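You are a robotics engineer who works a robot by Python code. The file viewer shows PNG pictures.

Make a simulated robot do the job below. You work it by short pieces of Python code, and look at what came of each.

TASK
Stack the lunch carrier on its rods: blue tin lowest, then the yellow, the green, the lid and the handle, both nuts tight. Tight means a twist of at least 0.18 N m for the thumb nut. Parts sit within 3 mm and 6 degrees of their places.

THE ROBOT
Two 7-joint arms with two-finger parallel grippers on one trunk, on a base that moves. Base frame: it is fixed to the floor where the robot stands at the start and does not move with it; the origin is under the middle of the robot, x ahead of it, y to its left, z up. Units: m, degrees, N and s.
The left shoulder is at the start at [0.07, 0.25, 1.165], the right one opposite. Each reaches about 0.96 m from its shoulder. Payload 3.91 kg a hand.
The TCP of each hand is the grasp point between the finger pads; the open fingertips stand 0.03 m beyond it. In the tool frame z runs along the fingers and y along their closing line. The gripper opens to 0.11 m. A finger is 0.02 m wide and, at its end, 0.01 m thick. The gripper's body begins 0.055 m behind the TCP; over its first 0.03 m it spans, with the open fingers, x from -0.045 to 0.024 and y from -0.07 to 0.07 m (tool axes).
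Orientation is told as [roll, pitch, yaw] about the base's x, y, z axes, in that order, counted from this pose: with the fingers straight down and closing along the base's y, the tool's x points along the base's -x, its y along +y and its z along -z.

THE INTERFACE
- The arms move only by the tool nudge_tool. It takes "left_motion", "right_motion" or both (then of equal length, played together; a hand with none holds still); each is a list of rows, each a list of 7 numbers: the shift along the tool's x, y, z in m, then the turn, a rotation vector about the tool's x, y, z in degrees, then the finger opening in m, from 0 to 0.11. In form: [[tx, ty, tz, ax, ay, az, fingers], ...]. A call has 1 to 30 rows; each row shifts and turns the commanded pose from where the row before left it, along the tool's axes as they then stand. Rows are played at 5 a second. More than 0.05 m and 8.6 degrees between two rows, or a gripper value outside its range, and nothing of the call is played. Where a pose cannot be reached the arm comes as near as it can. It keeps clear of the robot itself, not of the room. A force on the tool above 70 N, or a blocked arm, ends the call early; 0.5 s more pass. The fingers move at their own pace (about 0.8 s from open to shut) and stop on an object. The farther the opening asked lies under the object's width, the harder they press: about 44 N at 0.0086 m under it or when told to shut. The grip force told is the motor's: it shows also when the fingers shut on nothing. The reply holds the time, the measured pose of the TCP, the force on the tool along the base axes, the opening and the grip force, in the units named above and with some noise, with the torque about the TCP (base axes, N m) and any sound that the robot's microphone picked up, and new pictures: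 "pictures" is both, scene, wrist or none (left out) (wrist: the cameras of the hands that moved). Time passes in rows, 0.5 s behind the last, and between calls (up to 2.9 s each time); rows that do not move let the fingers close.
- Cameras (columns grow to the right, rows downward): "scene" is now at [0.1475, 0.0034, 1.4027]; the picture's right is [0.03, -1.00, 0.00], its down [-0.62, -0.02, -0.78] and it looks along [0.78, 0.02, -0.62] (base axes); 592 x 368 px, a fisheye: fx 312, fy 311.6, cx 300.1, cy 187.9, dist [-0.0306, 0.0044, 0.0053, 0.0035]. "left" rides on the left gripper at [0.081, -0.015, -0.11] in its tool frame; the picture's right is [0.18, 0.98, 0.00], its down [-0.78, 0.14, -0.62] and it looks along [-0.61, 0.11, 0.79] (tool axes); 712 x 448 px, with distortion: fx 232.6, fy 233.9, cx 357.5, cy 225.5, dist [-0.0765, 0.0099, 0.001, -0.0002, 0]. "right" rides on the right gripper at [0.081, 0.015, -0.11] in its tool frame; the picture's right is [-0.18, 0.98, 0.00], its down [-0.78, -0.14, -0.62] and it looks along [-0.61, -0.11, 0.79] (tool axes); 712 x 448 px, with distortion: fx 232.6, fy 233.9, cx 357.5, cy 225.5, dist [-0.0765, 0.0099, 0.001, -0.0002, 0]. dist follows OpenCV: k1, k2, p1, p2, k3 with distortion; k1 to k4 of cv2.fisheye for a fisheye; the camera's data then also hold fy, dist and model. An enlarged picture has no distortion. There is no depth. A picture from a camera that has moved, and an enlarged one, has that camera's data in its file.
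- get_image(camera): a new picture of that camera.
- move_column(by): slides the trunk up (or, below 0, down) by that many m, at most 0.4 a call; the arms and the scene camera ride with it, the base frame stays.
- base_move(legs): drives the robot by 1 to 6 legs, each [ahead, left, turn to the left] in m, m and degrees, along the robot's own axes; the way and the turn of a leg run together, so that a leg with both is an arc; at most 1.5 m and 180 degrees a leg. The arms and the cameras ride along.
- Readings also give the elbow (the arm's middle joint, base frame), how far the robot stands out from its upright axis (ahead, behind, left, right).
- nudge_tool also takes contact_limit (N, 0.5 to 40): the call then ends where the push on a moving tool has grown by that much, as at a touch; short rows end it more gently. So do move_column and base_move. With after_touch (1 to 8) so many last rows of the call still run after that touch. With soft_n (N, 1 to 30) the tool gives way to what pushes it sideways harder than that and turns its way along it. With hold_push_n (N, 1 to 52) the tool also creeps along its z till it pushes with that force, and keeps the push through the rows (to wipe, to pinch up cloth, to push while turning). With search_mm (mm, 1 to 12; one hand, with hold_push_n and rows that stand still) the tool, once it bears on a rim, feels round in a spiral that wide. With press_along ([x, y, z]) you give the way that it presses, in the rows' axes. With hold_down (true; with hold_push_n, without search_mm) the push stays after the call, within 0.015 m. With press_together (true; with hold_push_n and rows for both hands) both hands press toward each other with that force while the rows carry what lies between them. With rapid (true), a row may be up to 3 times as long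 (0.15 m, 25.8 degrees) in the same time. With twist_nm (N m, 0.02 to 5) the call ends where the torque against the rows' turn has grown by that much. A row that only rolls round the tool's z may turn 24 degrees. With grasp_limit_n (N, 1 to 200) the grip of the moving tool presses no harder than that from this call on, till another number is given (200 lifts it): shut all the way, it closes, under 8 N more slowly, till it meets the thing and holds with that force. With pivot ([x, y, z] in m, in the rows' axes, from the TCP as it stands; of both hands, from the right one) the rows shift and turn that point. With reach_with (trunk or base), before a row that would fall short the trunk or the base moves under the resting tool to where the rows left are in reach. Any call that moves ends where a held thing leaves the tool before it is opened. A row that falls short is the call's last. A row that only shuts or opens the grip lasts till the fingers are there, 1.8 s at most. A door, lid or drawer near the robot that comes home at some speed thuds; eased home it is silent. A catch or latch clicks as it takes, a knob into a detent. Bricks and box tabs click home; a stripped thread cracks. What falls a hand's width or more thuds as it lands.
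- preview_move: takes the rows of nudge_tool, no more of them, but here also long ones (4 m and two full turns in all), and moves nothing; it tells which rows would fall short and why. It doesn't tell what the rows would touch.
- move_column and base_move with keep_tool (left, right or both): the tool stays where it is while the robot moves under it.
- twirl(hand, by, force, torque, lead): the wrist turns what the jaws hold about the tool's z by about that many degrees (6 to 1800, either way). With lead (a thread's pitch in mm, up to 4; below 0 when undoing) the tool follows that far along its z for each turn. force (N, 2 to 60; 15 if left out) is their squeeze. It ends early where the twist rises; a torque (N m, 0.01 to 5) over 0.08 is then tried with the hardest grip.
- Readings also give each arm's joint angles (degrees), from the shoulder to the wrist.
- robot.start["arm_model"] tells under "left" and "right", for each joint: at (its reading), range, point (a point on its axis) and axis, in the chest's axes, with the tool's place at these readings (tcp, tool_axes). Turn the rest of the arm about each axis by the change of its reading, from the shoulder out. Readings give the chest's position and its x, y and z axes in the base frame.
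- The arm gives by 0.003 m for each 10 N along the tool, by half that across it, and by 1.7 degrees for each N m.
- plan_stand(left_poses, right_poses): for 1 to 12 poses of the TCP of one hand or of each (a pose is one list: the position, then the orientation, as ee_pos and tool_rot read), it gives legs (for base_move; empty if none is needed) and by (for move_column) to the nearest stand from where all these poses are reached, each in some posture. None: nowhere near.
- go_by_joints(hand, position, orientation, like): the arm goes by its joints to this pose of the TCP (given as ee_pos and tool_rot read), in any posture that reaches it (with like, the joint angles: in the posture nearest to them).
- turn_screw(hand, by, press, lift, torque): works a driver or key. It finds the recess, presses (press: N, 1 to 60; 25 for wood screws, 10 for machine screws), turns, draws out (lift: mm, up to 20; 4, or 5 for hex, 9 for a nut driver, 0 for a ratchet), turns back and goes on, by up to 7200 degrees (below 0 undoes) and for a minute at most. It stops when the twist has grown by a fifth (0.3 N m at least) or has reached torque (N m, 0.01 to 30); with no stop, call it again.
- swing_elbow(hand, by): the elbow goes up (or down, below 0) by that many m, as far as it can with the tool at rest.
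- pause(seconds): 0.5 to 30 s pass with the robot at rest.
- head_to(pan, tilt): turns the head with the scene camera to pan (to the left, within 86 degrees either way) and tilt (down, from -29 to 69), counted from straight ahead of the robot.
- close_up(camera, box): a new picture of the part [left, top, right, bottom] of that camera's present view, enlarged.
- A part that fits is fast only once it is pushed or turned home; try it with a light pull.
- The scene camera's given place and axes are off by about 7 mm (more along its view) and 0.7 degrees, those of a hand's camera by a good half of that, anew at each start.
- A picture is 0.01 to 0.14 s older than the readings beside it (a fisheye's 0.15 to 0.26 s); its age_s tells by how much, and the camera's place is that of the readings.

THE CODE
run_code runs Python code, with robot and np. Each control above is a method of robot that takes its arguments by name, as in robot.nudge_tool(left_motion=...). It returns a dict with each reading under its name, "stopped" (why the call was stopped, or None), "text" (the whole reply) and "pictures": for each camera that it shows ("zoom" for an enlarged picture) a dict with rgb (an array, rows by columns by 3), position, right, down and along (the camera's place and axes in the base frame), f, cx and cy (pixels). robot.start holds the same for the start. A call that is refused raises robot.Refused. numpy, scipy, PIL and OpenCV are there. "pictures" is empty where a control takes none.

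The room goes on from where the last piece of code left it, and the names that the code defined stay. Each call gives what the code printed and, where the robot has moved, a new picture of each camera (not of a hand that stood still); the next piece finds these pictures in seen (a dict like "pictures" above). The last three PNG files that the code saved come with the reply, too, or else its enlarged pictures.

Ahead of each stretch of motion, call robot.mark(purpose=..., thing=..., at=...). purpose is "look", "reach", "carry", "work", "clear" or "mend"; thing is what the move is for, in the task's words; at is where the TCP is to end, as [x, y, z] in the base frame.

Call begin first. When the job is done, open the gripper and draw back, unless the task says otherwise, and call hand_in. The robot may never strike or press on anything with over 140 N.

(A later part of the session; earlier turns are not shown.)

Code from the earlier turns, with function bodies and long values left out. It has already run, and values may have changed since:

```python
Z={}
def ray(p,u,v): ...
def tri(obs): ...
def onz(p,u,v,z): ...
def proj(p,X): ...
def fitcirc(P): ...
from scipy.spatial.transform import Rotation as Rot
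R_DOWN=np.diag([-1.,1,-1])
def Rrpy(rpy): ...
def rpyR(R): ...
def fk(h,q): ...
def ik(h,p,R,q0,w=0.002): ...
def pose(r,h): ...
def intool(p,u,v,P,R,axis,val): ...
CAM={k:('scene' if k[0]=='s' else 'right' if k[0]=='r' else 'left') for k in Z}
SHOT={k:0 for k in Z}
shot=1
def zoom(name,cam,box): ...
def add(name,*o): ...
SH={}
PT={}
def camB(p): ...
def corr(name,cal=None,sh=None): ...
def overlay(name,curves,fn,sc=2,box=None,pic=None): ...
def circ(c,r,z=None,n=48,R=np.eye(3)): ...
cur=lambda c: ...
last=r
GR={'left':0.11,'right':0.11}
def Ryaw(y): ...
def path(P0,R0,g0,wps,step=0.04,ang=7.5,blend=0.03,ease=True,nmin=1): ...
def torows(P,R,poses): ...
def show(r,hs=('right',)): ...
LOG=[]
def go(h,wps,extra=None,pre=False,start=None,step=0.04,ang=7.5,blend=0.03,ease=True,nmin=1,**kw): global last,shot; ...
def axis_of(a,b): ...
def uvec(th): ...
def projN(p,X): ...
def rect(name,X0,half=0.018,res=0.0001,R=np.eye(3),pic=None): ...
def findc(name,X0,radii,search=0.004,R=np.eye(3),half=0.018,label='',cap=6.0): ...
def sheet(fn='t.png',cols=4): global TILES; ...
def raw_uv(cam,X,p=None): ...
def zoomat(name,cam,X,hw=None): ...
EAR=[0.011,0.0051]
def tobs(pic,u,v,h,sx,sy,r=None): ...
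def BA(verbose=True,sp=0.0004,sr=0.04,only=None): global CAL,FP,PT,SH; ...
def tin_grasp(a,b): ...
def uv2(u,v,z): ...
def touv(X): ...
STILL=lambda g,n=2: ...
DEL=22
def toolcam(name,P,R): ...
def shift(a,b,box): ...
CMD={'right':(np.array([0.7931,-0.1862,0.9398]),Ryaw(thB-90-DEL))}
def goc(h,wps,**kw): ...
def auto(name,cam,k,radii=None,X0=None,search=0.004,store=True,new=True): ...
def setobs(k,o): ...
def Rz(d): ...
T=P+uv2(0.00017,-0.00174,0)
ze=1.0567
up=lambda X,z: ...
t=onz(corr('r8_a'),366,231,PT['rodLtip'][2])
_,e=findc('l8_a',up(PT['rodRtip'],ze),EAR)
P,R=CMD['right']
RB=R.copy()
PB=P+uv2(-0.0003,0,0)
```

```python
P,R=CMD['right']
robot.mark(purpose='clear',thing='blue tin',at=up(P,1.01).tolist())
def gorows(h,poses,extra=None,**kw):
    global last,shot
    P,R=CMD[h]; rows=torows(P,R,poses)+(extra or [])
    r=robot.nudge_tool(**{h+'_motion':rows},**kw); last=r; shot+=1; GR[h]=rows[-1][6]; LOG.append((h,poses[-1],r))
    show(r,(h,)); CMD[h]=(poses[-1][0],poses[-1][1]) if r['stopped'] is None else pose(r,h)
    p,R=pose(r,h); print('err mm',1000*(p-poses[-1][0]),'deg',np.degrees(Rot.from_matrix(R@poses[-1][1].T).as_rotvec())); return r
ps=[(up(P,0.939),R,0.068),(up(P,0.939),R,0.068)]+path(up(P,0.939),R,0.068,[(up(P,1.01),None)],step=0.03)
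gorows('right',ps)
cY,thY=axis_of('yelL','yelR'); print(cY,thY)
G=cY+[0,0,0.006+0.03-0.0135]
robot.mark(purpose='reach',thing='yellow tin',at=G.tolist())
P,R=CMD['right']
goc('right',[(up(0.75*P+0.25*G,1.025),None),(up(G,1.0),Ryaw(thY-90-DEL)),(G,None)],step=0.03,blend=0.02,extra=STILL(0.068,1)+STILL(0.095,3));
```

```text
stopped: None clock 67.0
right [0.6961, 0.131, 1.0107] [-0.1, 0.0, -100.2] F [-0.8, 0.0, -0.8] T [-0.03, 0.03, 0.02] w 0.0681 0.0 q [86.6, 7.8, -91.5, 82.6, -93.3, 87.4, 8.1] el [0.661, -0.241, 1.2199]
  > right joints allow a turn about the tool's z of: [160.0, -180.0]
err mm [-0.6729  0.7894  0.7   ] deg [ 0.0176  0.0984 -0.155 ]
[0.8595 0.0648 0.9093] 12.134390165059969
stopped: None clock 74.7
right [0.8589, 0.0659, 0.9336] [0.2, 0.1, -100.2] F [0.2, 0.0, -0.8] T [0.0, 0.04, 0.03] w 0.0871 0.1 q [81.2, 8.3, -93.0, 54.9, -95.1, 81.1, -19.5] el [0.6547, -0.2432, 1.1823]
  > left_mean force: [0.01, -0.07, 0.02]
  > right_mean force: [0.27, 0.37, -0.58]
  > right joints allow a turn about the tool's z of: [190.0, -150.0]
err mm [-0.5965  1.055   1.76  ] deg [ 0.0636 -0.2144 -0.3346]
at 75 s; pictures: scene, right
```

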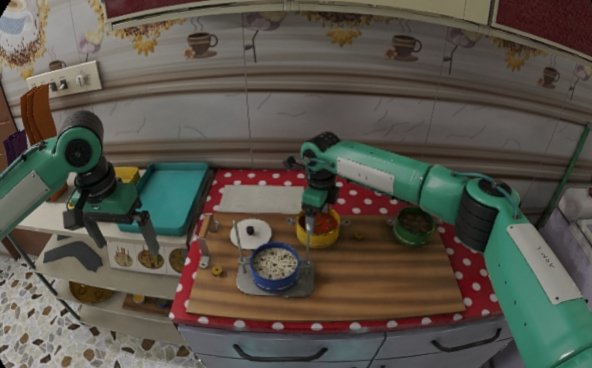

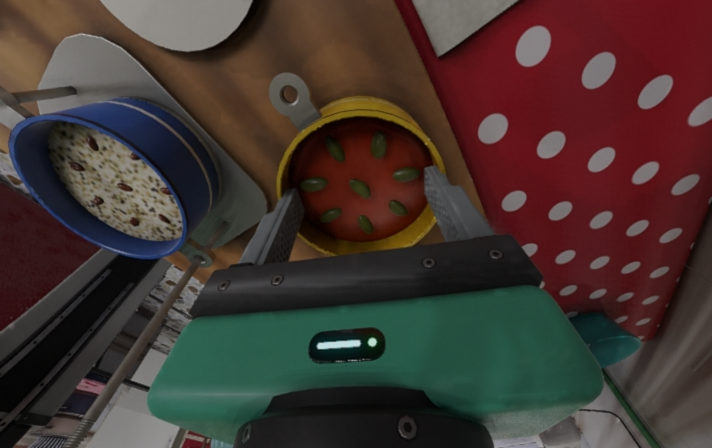

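```python
# hand camera in the tool frame (mount from the task, plus the fitted correction)
def mount(h):
    s=1 if h=='right' else -1
    Bs=[]
    for hh,_,r_ in [(h,None,robot.start)]: 
        p=robot.start['pictures'][h]; Bs.append(pose(r_,h)[1].T@camB(p))
    al=np.array([-0.6069,-s*0.1102,0.7871]); rt=np.array([-s*0.1787,0.9839,0]); al/=np.linalg.norm(al); rt-=al*(rt@al); rt/=np.linalg.norm(rt)
    return np.array([0.081,s*0.015,-0.11]),np.c_[rt,np.cross(al,rt),al],Bs[0]
for h in ('right','left'): print(mount(h)[1],'\n',mount(h)[2])
def toolpose(name):
    """tool pose (raw, from the camera's place in the picture's data)"""
    t,B,_=mount(CAM[name]); p=Z[name]; U,_,Vt=np.linalg.svd(camB(p)); R=U@Vt@B.T
    s=SH.get((CAM[name],SHOT[name]),np.zeros(6))
    return p['position']-R@t+s[:3],Rot.from_rotvec(s[3:]).as_matrix()@R
def intoolc(name,Xt,radii,**kw):
    P,R=toolpose(name); o,X=findc(name,P+R@np.array(Xt),radii,R=R@R_DOWN,**kw); return R.T@(X-P)
for n in ('r5_bL','r7_a','r8_a'): print(n,toolpose(n)[0],rpyR(toolpose(n)[1]),intoolc(n,[0.0688,-0.0278,0.0235],EAR))
print('blue rim',intoolc('r6_b',[0,0,0.0175],[0.056,0.0528],half=0.065,search=0.003))
zoom('r11_a','right',[252,62,332,122]); zoom('r11_b','right',[260,60,460,260])
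P,R=toolpose('r11_a'); ez=P[2]-PT['yelL'][2]; print(P,rpyR(R),ez)
print('yellow ear',intoolc('r11_a',[0.0688,-0.0278,ez],EAR)); print('rim',intoolc('r11_b',[0,0,ez-0.006],[0.056,0.0528],half=0.065,search=0.003))
zoom('s11_a','scene',[225,205,322,302]); SH[('scene',shot)]=SH[('scene',7)]
for k in ('rodLtip','rodRtip'):
    o,X=findc('s11_a',PT[k],[0.0019],search=0.0015,half=0.009); print(k,1000*touv(X-PT[k]))
sheet()
```

```text
[[-0.1787 -0.7744 -0.6069]
 [ 0.9839 -0.1407 -0.1102]
 [-0.     -0.6168  0.7871]] 
 [[-0.1788 -0.7747 -0.6065]
 [ 0.9839 -0.1423 -0.1083]
 [-0.0024 -0.616   0.7877]]
[[ 0.1787 -0.7744 -0.6069]
 [ 0.9839  0.1407  0.1102]
 [ 0.     -0.6168  0.7871]] 
 [[ 0.1759 -0.7754 -0.6065]
 [ 0.9844  0.1387  0.1082]
 [ 0.0002 -0.6162  0.7876]]
r5_bL [ 0.7915 -0.1855  0.9309] [   0.0662    0.2934 -101.6946] [ 0.0681 -0.0272  0.0235]
r7_a [0.695  0.1334 1.1368] [  0.1564  -0.0202 -99.6934] [ 0.0682 -0.027   0.0235]
r8_a [0.6971 0.1331 1.0812] [  -0.0401    0.3688 -100.187 ] [ 0.0682 -0.0271  0.0235]
blue rim [-0.0005  0.0005  0.0175]
r11_a 6.65 times (449, 712, 3) 1546.9 813.2 1145.2 [0.8864 0.1439 1.0424]
r11_b 2.15 times (449, 712, 3) 499.2 350.0 374.2 [0.8864 0.1439 1.0424]
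[0.858  0.067  0.9321] [   0.2709    0.1789 -100.1047] 0.022746894952215047
yellow ear [ 0.0676 -0.0268  0.0227]
rim [-0.0008  0.0005  0.0167]
s11_a 5.60 times (592, 592, 3) 1745.8 457.3 -96.1 [ 0.2827 -0.0311  1.4831]
rodLtip [ 0.0749 -0.1199  0.    ]
rodRtip [-0.8321 -0.9368  0.    ]
at 79 s; pictures: t.png
```

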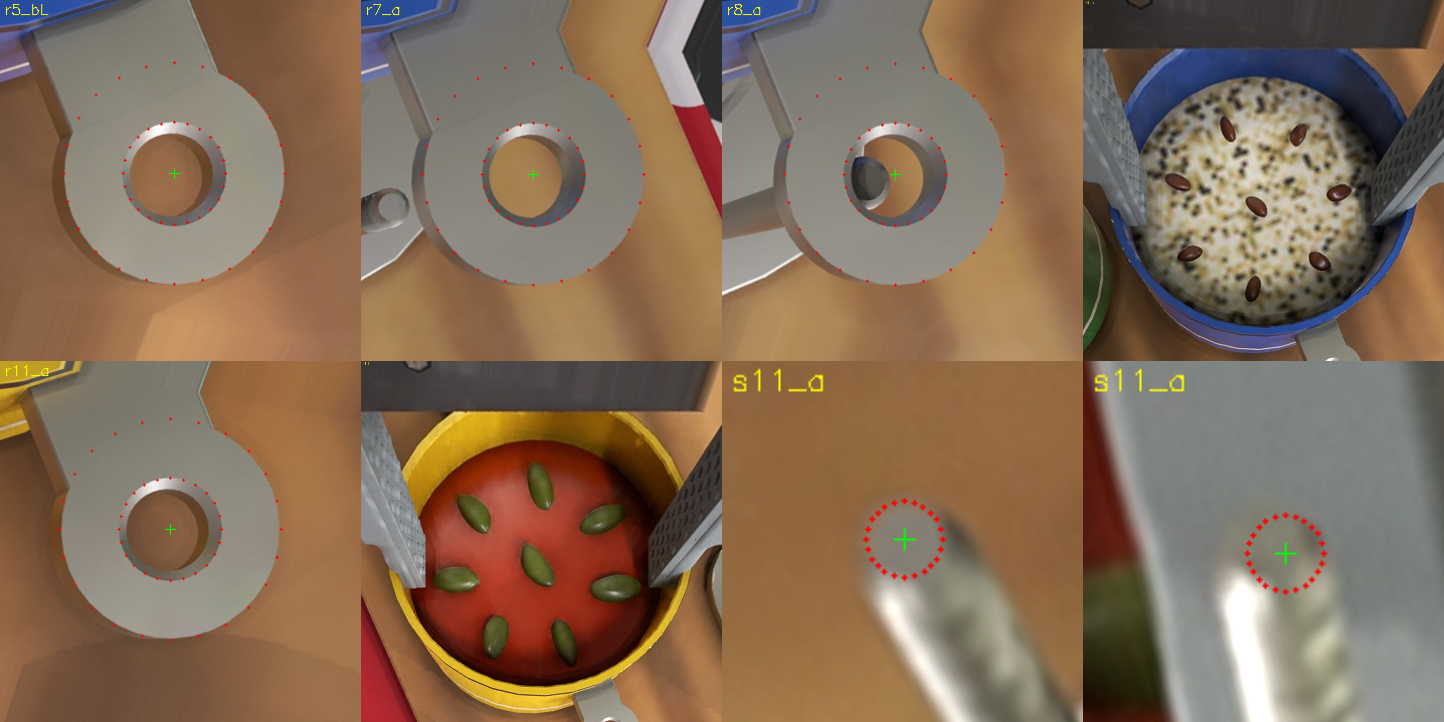

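```python
P,R=CMD['right']; a=touv(P)
HB=up(PB,1.081)+RB@[0.0004,0,0]; b=touv(HB)
wp=[(P+[0,0,0.055],None),(uv2(0.83,-0.045,1.07),None),(uv2(0.785,b[1],1.097),RB),(uv2(b[0]+0.004,b[1],1.097),None),(HB,None)]
robot.mark(purpose='carry',thing='yellow tin',at=up(HB,0.99).tolist())
goc('right',wp,step=0.025,blend=0.012,extra=STILL(0.095,2))
def check_tin(tag,ze):
    zoom('s%s_a'%tag,'scene',[225,178,322,275]); zoom('r%s_a'%tag,'right',[252,62,332,122])
    SH[('scene',shot)]=SH[('scene',7)]; SH[('right',shot)]=SH[('right',7)]
    n='r%s_a'%tag; _,e=findc(n,up(PT['rodLtip'],ze),EAR); o,t=findc(n,PT['rodLtip'],[0.0019],search=0.003,half=0.009); print('hand L',1000*touv(e-t),o)
    for k in ('rodLtip','rodRtip'):
        _,e=findc('s%s_a'%tag,up(PT[k],ze),EAR); print('scene',k,1000*touv(e-PT[k]))
    sheet()
check_tin('12',1.0575)
```

```text
stopped: None clock 82.5
right [0.6967, 0.1317, 1.0818] [0.3, 0.1, -100.2] F [-0.8, -0.5, -2.4] T [0.02, 0.0, 0.01] w 0.0871 0.1 q [91.7, 7.9, -88.0, 83.0, -89.1, 92.2, 8.4] el [0.6592, -0.242, 1.2577]
  > left_mean force: [0.3, -0.25, 0.1]
  > right_mean force: [0.11, -0.03, -3.13]
  > right joints allow a turn about the tool's z of: [160.0, -180.0]
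err mm [-0.1427  1.0956  0.8   ] deg [ 0.0457 -0.3129 -0.1553]
s12_a 5.80 times (592, 592, 3) 1810.2 459.6 58.8 [ 0.2824 -0.0309  1.4831]
r12_a 6.65 times (449, 712, 3) 1546.9 813.2 1145.2 [0.7264 0.2083 1.192 ]
hand L [ 0.6894 -1.9039 11.5439] ('r12_a', 355.42148413420927, 219.41019353490526)
scene rodLtip [ 0.1347 -2.0837 11.5439]
scene rodRtip [-0.8621 -1.9562 11.4395]
at 83 s; pictures: scene, right, t.png
```

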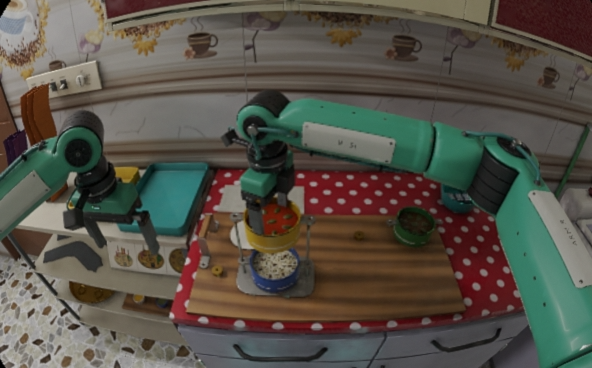

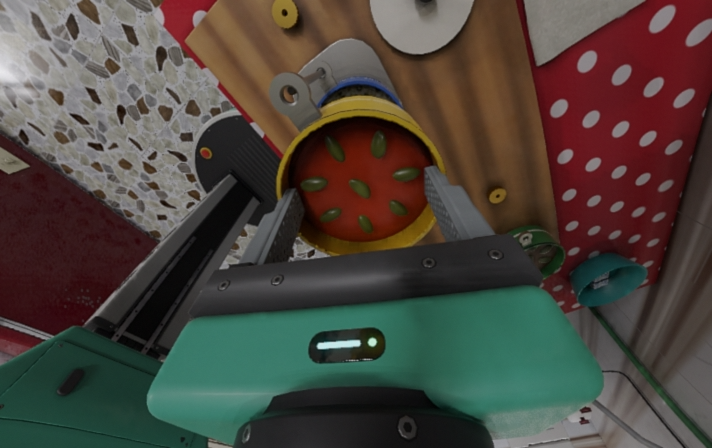

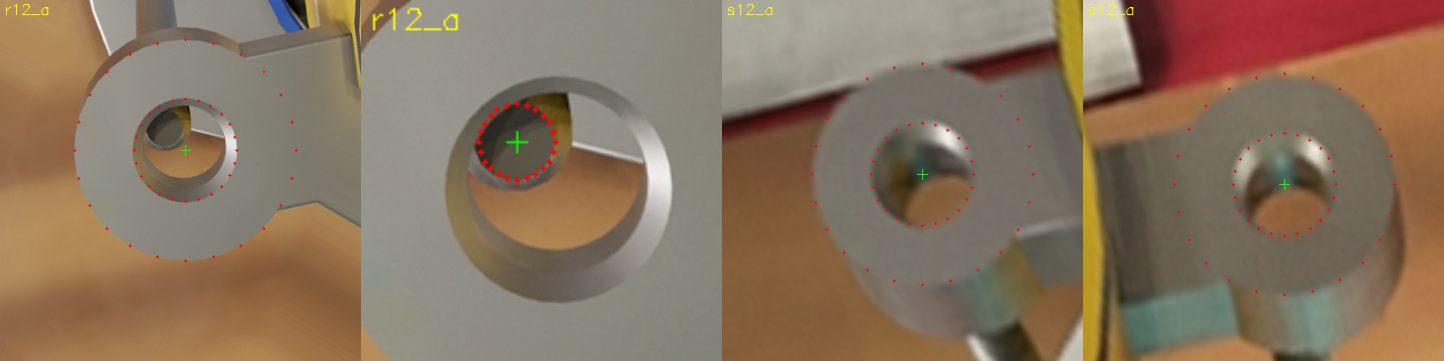

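```python
P,R=CMD['right']; T=P+uv2(0,0.0019,0); RY=Rz(0.35)@R
ps=[(up(T,1.0805),RY,0.095),(up(T,1.079),RY,0.095)]+path(up(T,1.079),RY,0.095,[(up(T,0.982),None)],step=0.006)
print(len(ps))
gorows('right',ps,contact_limit=5.0)
zoom('s13_a','scene',[225,200,322,297]); zoom('r13_a','right',[252,62,332,122]);
```

```text
20
stopped: stopped in row 20 (right hand): the force on the tool changed by as much as was asked; the commanded pose now lies on the row's line, as far along as the tool got clock 90.0
right [0.6962, 0.1337, 0.991] [0.2, 0.1, -99.7] F [1.9, 0.1, 0.1] T [0.0, 0.02, 0.0] w 0.0871 0.0 q [85.1, 7.3, -92.6, 81.8, -94.8, 85.9, 7.6] el [0.6585, -0.2377, 1.2113]
  > right joints allow a turn about the tool's z of: [160.0, -180.0]
  > stopped in row 20 (right hand): the force on the tool changed by as much as was asked; the commanded pose now lies on the row's line, as far along as the tool got
err mm [-0.2153  1.2443  9.    ] deg [ 0.0649 -0.214  -0.0052]
s13_a 5.64 times (592, 592, 3) 1759.7 457.7 -68.6 [ 0.2822 -0.0309  1.4831]
r13_a 6.65 times (449, 712, 3) 1546.9 813.2 1145.2 [0.7239 0.2103 1.1006]
at 90 s; pictures: scene, right, 142_zoom.png, 143_zoom.png
```

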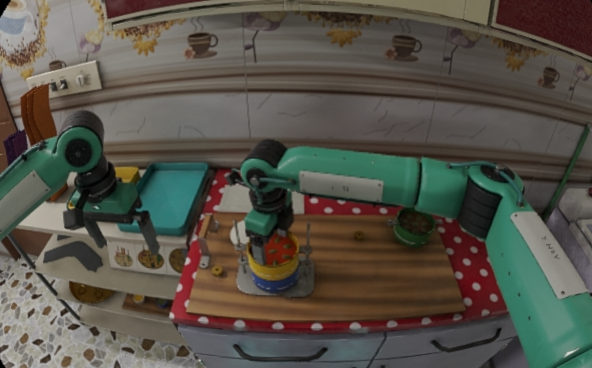

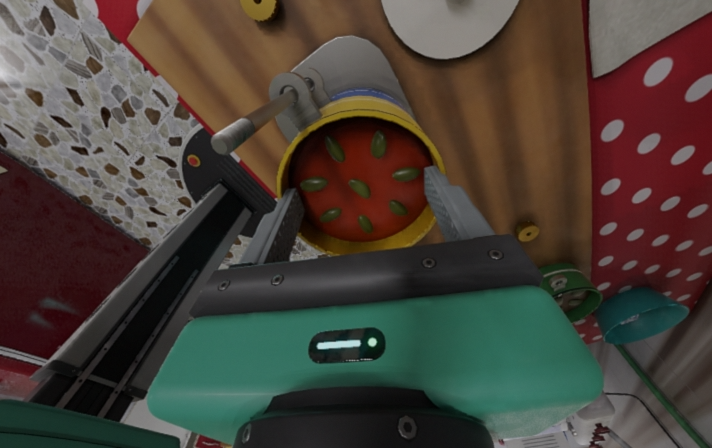

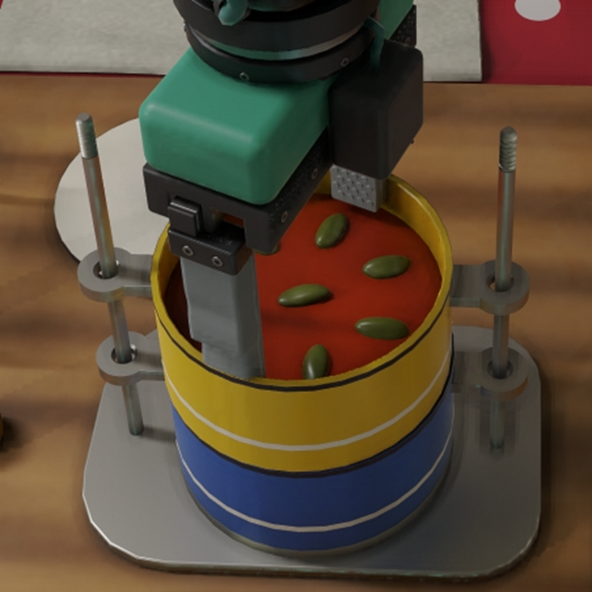

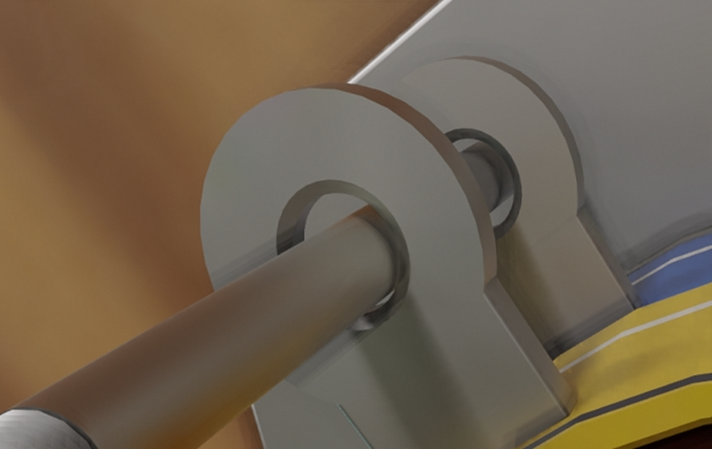

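```python
SH[('scene',shot)]=SH[('scene',7)]
zoom('s13_b','scene',[245,255,305,300]); zoom('l13_a','left',[110,140,250,250])
zoomat('s13_g','scene',(PT['greenL']+PT['greenR'])/2)
gL=auto('s13_g','scene','greenL',new=False,store=False); gR=auto('s13_g','scene','greenR',new=False,store=False); TILES=[]
cr,thr=axis_of('rodLtip','rodRtip')
cur=[(circ(cr,0.056,z,96),col) for z,col in ((0.87,(255,0,0)),(0.9215,(0,255,0)),(0.973,(255,0,255)))]
overlay('s13_b',cur,'a.png',2); overlay('l13_a',cur,'b.png',2);
```

```text
s13_b 7.08 times (592, 592, 3) 2208.4 484.8 -368.2 [ 0.2823 -0.0309  1.4831]
l13_a 3.72 times (449, 712, 3) 866.2 1068.5 351.2 [0.4369 0.3101 1.23  ]
greenL s13_g [-0.1  0.2  0. ]
greenR s13_g [-0.2  0.2  0. ]
at 93 s; pictures: a.png, b.png
```

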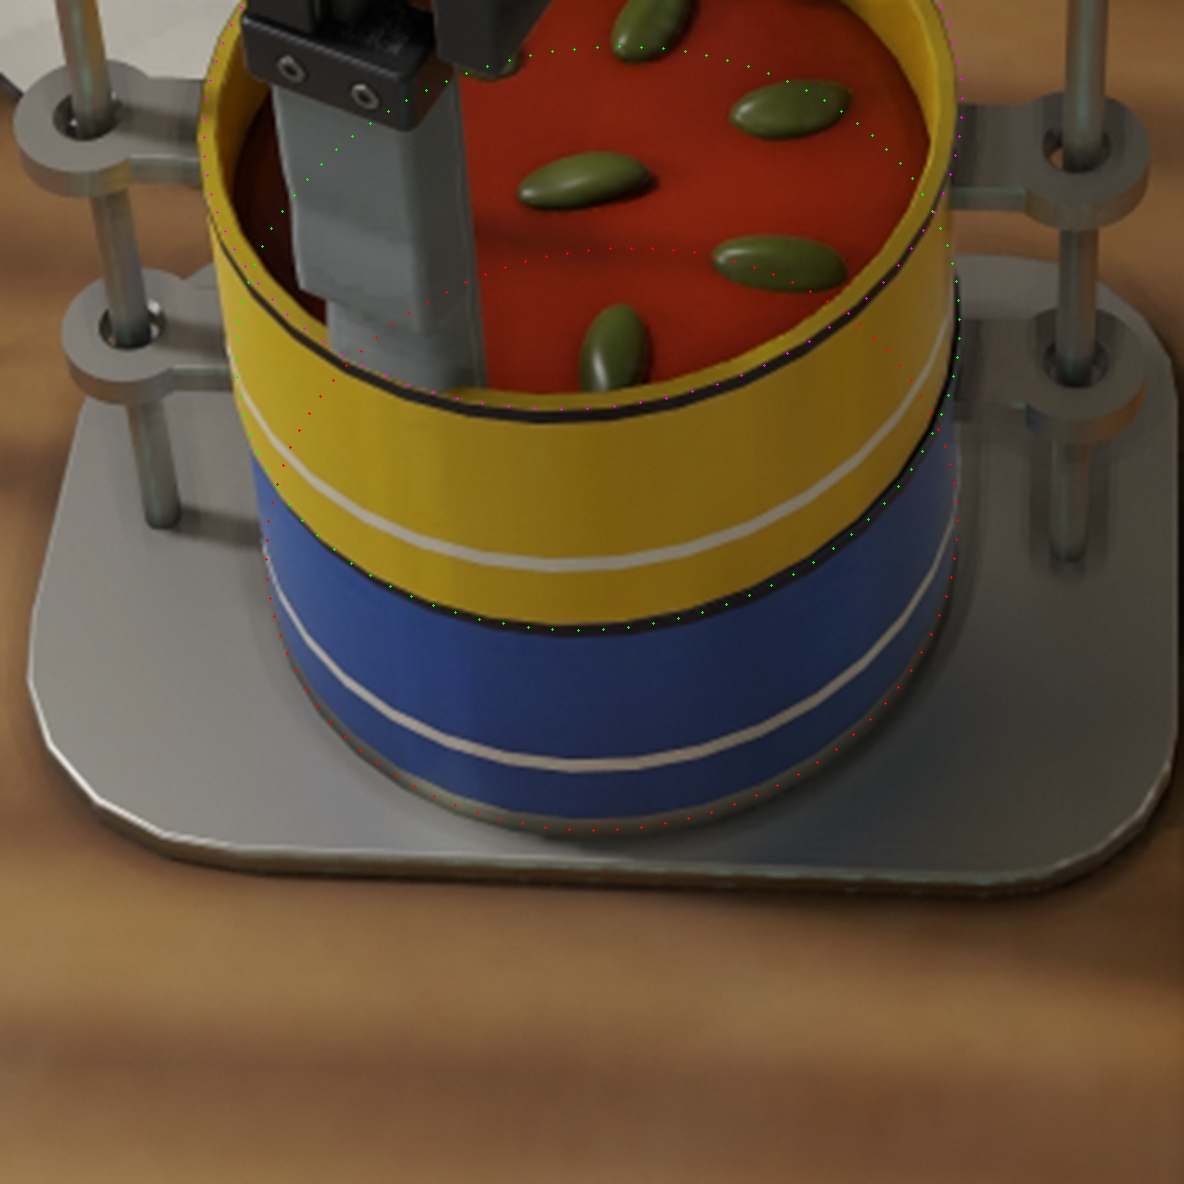

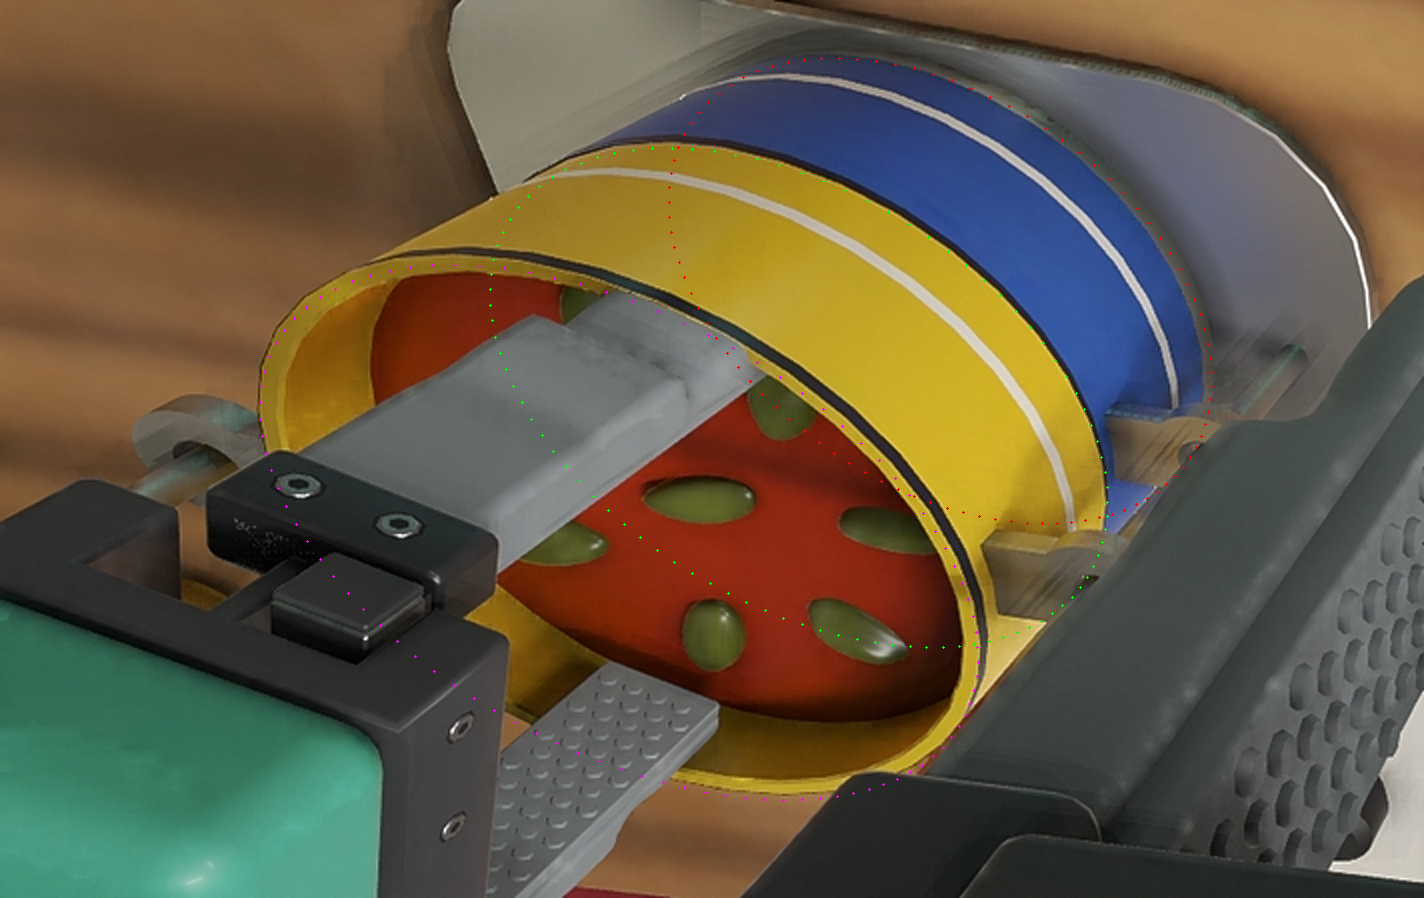

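```python
CMD['right']=(up(T,0.9895),RY); P,R=CMD['right']
robot.mark(purpose='clear',thing='yellow tin',at=up(P,1.09).tolist())
ps=[(up(P,0.9905),R,0.068),(up(P,0.9905),R,0.068)]+path(up(P,0.9905),R,0.068,[(up(P,1.09),None)],step=0.035)
gorows('right',ps)
cG,thG=axis_of('greenL','greenR'); print(cG,thG)
G=cG+[0,0,0.006+0.03-0.0138]
robot.mark(purpose='reach',thing='green tin',at=G.tolist())
P,R=CMD['right']
goc('right',[(up(0.6*P+0.4*G,1.095),None),(up(G,0.995),Ryaw(thG-90-DEL)),(G,None)],step=0.038,blend=0.025,extra=STILL(0.068,1)+STILL(0.095,3))
def inhand(tag,ez):
    zoom('r%s_a'%tag,'right',[252,62,332,122]); zoom('r%s_b'%tag,'right',[260,60,460,260])
    P,R=toolpose('r%s_a'%tag); ez=P[2]-ez; print(P,rpyR(R),ez)
    print('ear',intoolc('r%s_a'%tag,[0.0688,-0.0278,ez],EAR)); print('rim',intoolc('r%s_b'%tag,[0,0,ez-0.006],[0.056,0.0528],half=0.065,search=0.003)); sheet()
inhand('15',PT['greenL'][2])
```

```text
stopped: None clock 94.7
right [0.6965, 0.1338, 1.0923] [0.2, 0.0, -99.7] F [-0.5, 0.8, -0.4] T [0.01, -0.03, 0.0] w 0.0684 0.0 q [92.4, 7.4, -87.4, 82.4, -88.4, 93.1, 7.8] el [0.6586, -0.2364, 1.2638]
  > right joints allow a turn about the tool's z of: [160.0, -180.0]
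err mm [0.0847 1.3443 2.3   ] deg [-0.0337 -0.1971 -0.005 ]
[ 0.922  -0.1957  0.9092] 13.722185189206016
stopped: None clock 103.4
right [0.9216, -0.1957, 0.9315] [0.2, 0.2, -98.5] F [-0.1, -0.9, -0.4] T [-0.04, -0.06, -0.02] w 0.0869 0.0 q [79.6, 35.3, -89.9, 64.7, -95.3, 80.8, -38.6] el [0.6323, -0.4305, 1.187]
  > left_mean force: [0.07, 0.08, 0.12]
  > right_mean force: [-0.3, -0.22, -0.17]
  > right joints allow a turn about the tool's z of: [210.0, -130.0]
err mm [-0.3807  0.0005  0.0818] deg [ 0.1687 -0.227  -0.2225]
r15_a 6.65 times (449, 712, 3) 1546.9 813.2 1145.2 [ 0.9472 -0.119   1.0423]
r15_b 2.15 times (449, 712, 3) 499.2 350.0 374.2 [ 0.9473 -0.119   1.0423]
[ 0.9207 -0.1967  0.9321] [  0.1468   0.1176 -98.4912] 0.02297543462322904
ear [ 0.0686 -0.0274  0.023 ]
rim [-0.      0.0004  0.017 ]
at 104 s; pictures: scene, right, t.png
```

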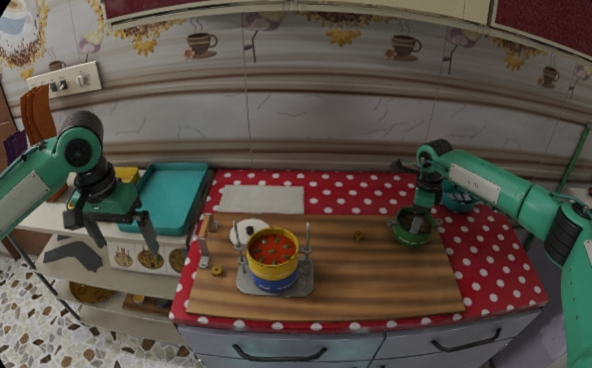

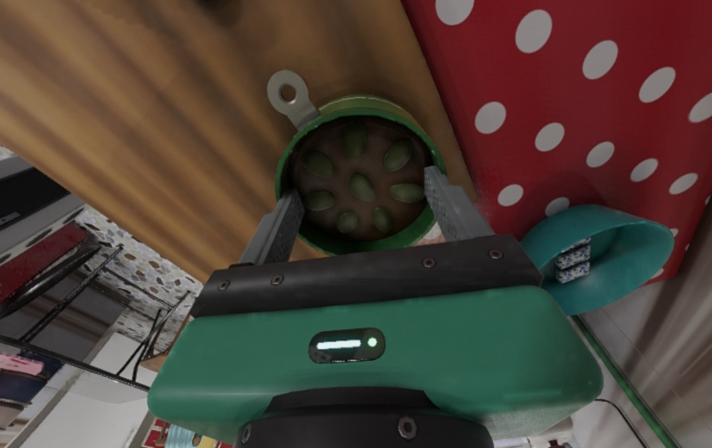

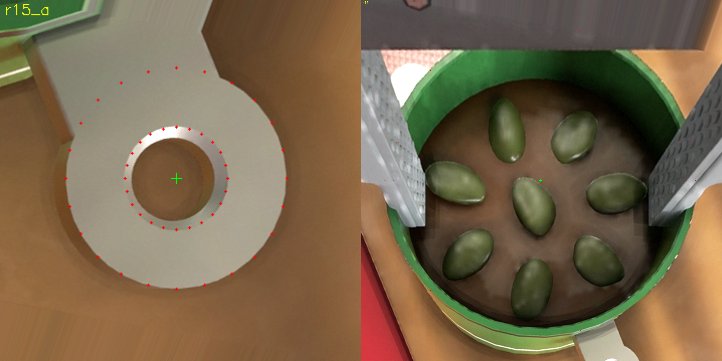

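```python
P,R=CMD['right']; a=touv(P)
HG=up(T,1.081)-RY@[0.0009,0,0]-uv2(0,0.0003,0); b=touv(HG)
wp=[(P+[0,0,0.05],None),(uv2(0.845,-0.25,1.05),None),(uv2(0.825,-0.06,1.092),RY),(uv2(0.78,b[1],1.097),None),(uv2(b[0]+0.004,b[1],1.097),None),(HG,None)]
robot.mark(purpose='carry',thing='green tin',at=up(HG,1.042).tolist())
goc('right',wp,step=0.03,blend=0.012,extra=STILL(0.095,2))
check_tin('16',1.0575)
```

```text
stopped: None clock 108.4
right [0.6952, 0.1317, 1.0818] [0.0, 0.2, -99.7] F [-0.1, 0.6, -3.0] T [0.0, -0.01, 0.01] w 0.0869 0.1 q [91.1, 7.8, -87.1, 83.1, -89.5, 92.9, 8.0] el [0.6606, -0.2416, 1.2526]
  > left_mean force: [-0.07, -0.21, -0.54]
  > right_mean force: [0.12, -0.3, -3.29]
  > right joints allow a turn about the tool's z of: [160.0, -180.0]
err mm [-1.1312  0.4237  0.8   ] deg [ 0.1971 -0.0337 -0.005 ]
s16_a 5.80 times (592, 592, 3) 1810.2 459.6 58.8 [ 0.2824 -0.0309  1.4829]
r16_a 6.65 times (449, 712, 3) 1546.9 813.2 1145.2 [0.7224 0.2092 1.1921]
hand L [-0.4197  0.4048 11.5439] ('r16_a', 373.9635064426189, 223.78898798936132)
scene rodLtip [ 0.3748  0.7345 11.5439]
scene rodRtip [ 0.4572  0.2023 11.4395]
at 109 s; pictures: scene, right, t.png
```

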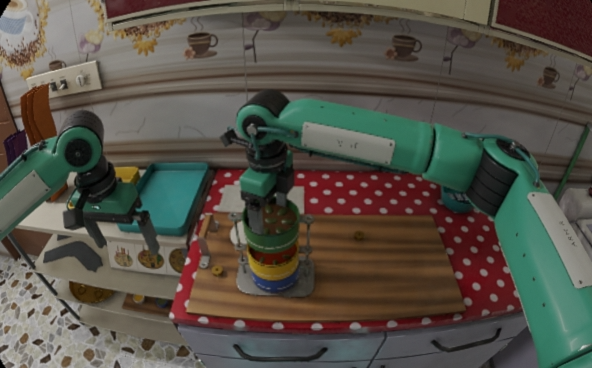

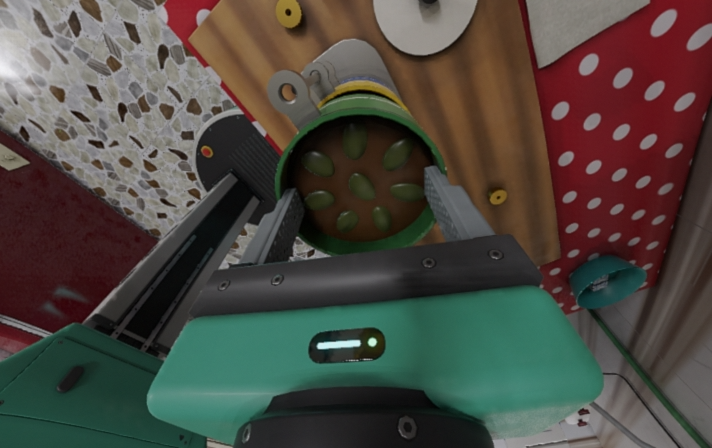

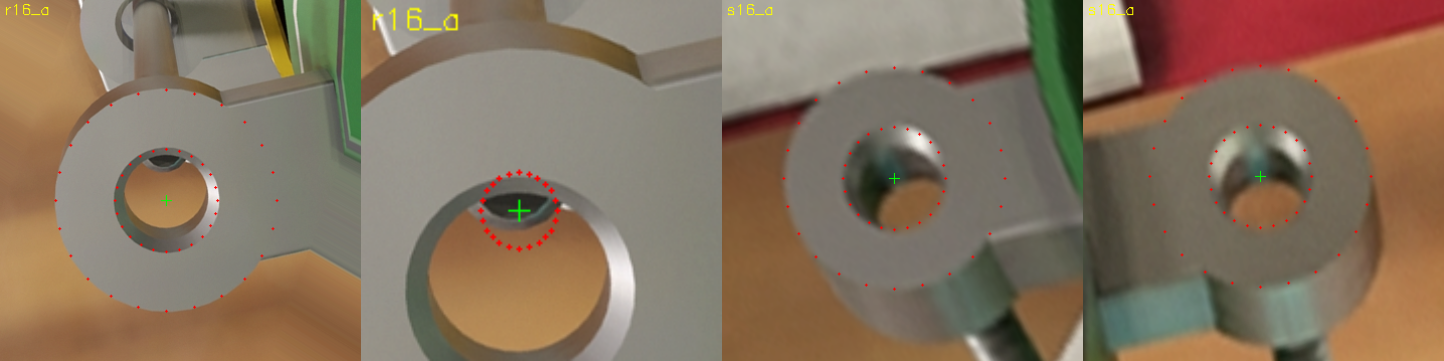

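```python
P,R=CMD['right']; T2=P+uv2(0.0012,-0.0003,0)
ps=[(up(T2,1.0805),R,0.095),(up(T2,1.079),R,0.095)]+path(up(T2,1.079),R,0.095,[(up(T2,1.036),None)],step=0.005)
gorows('right',ps,contact_limit=5.0)
zoom('s17_a','scene',[225,195,322,292]); zoom('l17_a','left',[70,140,250,270]); zoom('r17_a','right',[252,62,332,122]);
```

```text
stopped: stopped in row 13 (right hand): the force on the tool changed by as much as was asked; the commanded pose now lies on the row's line, as far along as the tool got clock 114.3
right [0.6961, 0.133, 1.0391] [0.1, 0.2, -99.7] F [-0.8, -0.9, -0.2] T [-0.05, -0.06, 0.0] w 0.0869 0.0 q [88.0, 7.7, -89.3, 82.7, -92.3, 89.9, 7.7] el [0.6619, -0.2434, 1.2319]
  > right joints allow a turn about the tool's z of: [160.0, -170.0]
  > stopped in row 13 (right hand): the force on the tool changed by as much as was asked; the commanded pose now lies on the row's line, as far along as the tool got
err mm [-1.4679  1.7461  3.1   ] deg [ 0.1803 -0.1323 -0.0052]
s17_a 5.69 times (592, 592, 3) 1773.8 458.7 -40.6 [ 0.2819 -0.031   1.4829]
l17_a 3.07 times (449, 712, 3) 714.2 1024.3 297.7 [0.4393 0.31   1.2303]
r17_a 6.65 times (449, 712, 3) 1546.9 813.2 1145.2 [0.7246 0.2089 1.1501]
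at 115 s; pictures: scene, right, 159_zoom.png, 160_zoom.png, 161_zoom.png
```

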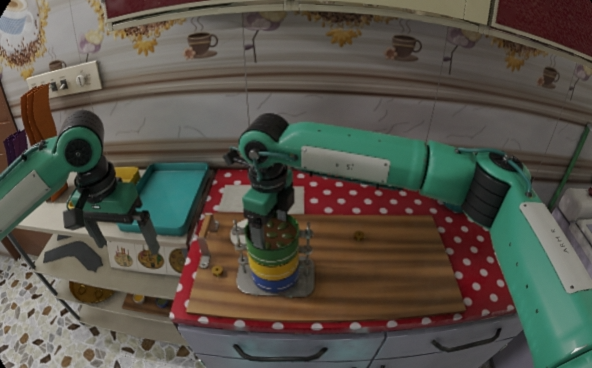

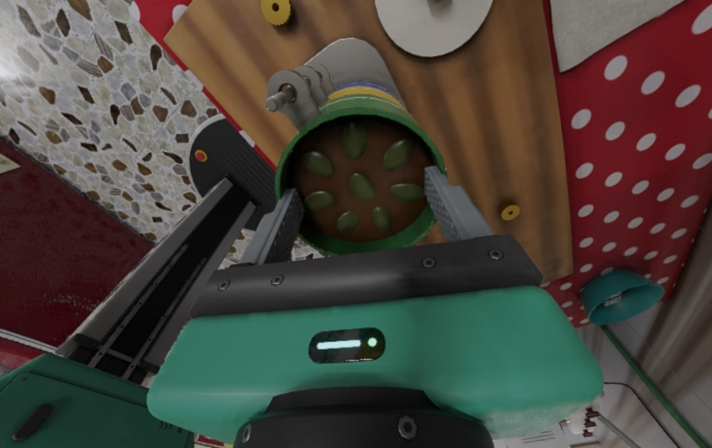

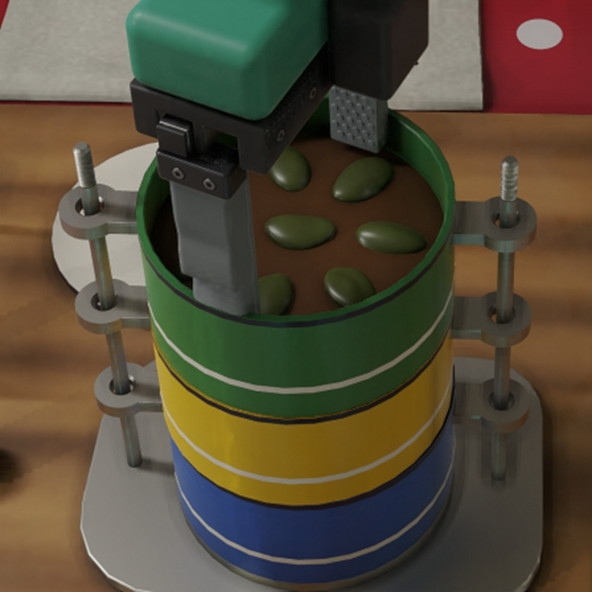

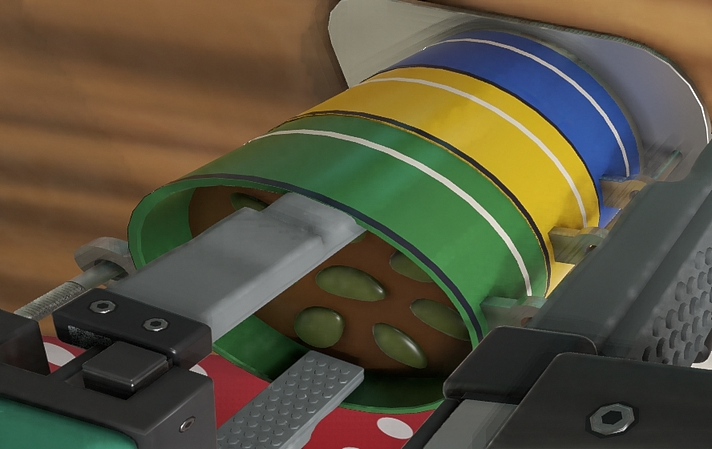

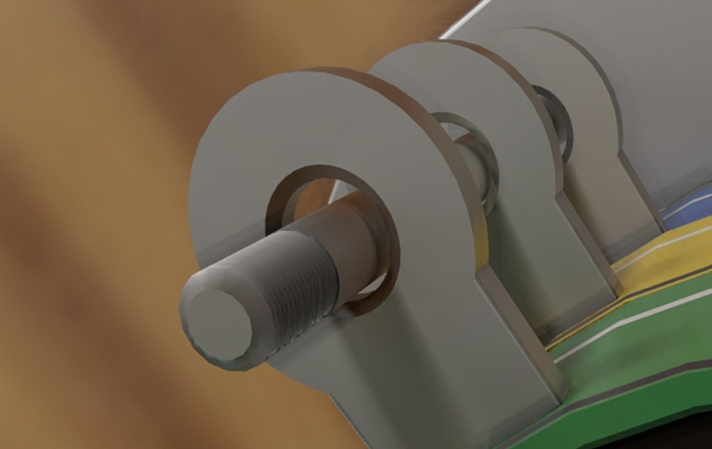

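```python
CMD['right']=(up(T2,1.039),CMD['right'][1]); P,R=CMD['right']
robot.mark(purpose='clear',thing='green tin',at=up(P,1.095).tolist())
ps=[(up(P,1.04),R,0.068),(up(P,1.04),R,0.068)]+path(up(P,1.04),R,0.068,[(up(P,1.095),None)],step=0.03)
gorows('right',ps)
zoom('s18_a','scene',[232,210,318,300]); SH[('scene',shot)]=SH[('scene',7)]
cur=[(circ(cr,0.056,z,96),col) for z,col in ((0.8715,(255,0,0)),(0.922,(0,255,0)),(0.9725,(255,0,255)),(1.023,(255,255,0)))]
overlay('s18_a',cur,'a.png',2)
K=PT['knob']
cur=[(circ(K,0.056,0.873),(255,0,0)),(circ(K,0.009,K[2],16),(0,255,0)),(circ(K,0.01,0.873,16),(0,255,255))]
overlay('s1_h',cur,'b.png',3,[300,70,592,290]); overlay('r1_base',cur,'c.png',4,[230,280,430,449]);
```

```text
stopped: None clock 117.1
right [0.6964, 0.1325, 1.0952] [0.0, 0.1, -99.7] F [0.2, 0.0, 0.4] T [0.02, -0.04, -0.02] w 0.0678 0.0 q [92.1, 7.6, -86.4, 82.4, -88.7, 93.9, 7.6] el [0.6573, -0.2397, 1.2611]
  > right joints allow a turn about the tool's z of: [160.0, -170.0]
err mm [-1.1679  1.2461  0.2   ] deg [-0.0817  0.1154  0.0003]
s18_a 6.05 times (592, 592, 3) 1887.6 459.4 -134.3 [ 0.282  -0.031   1.4829]
at 117 s; pictures: scene, right, a.png, b.png, c.png
```

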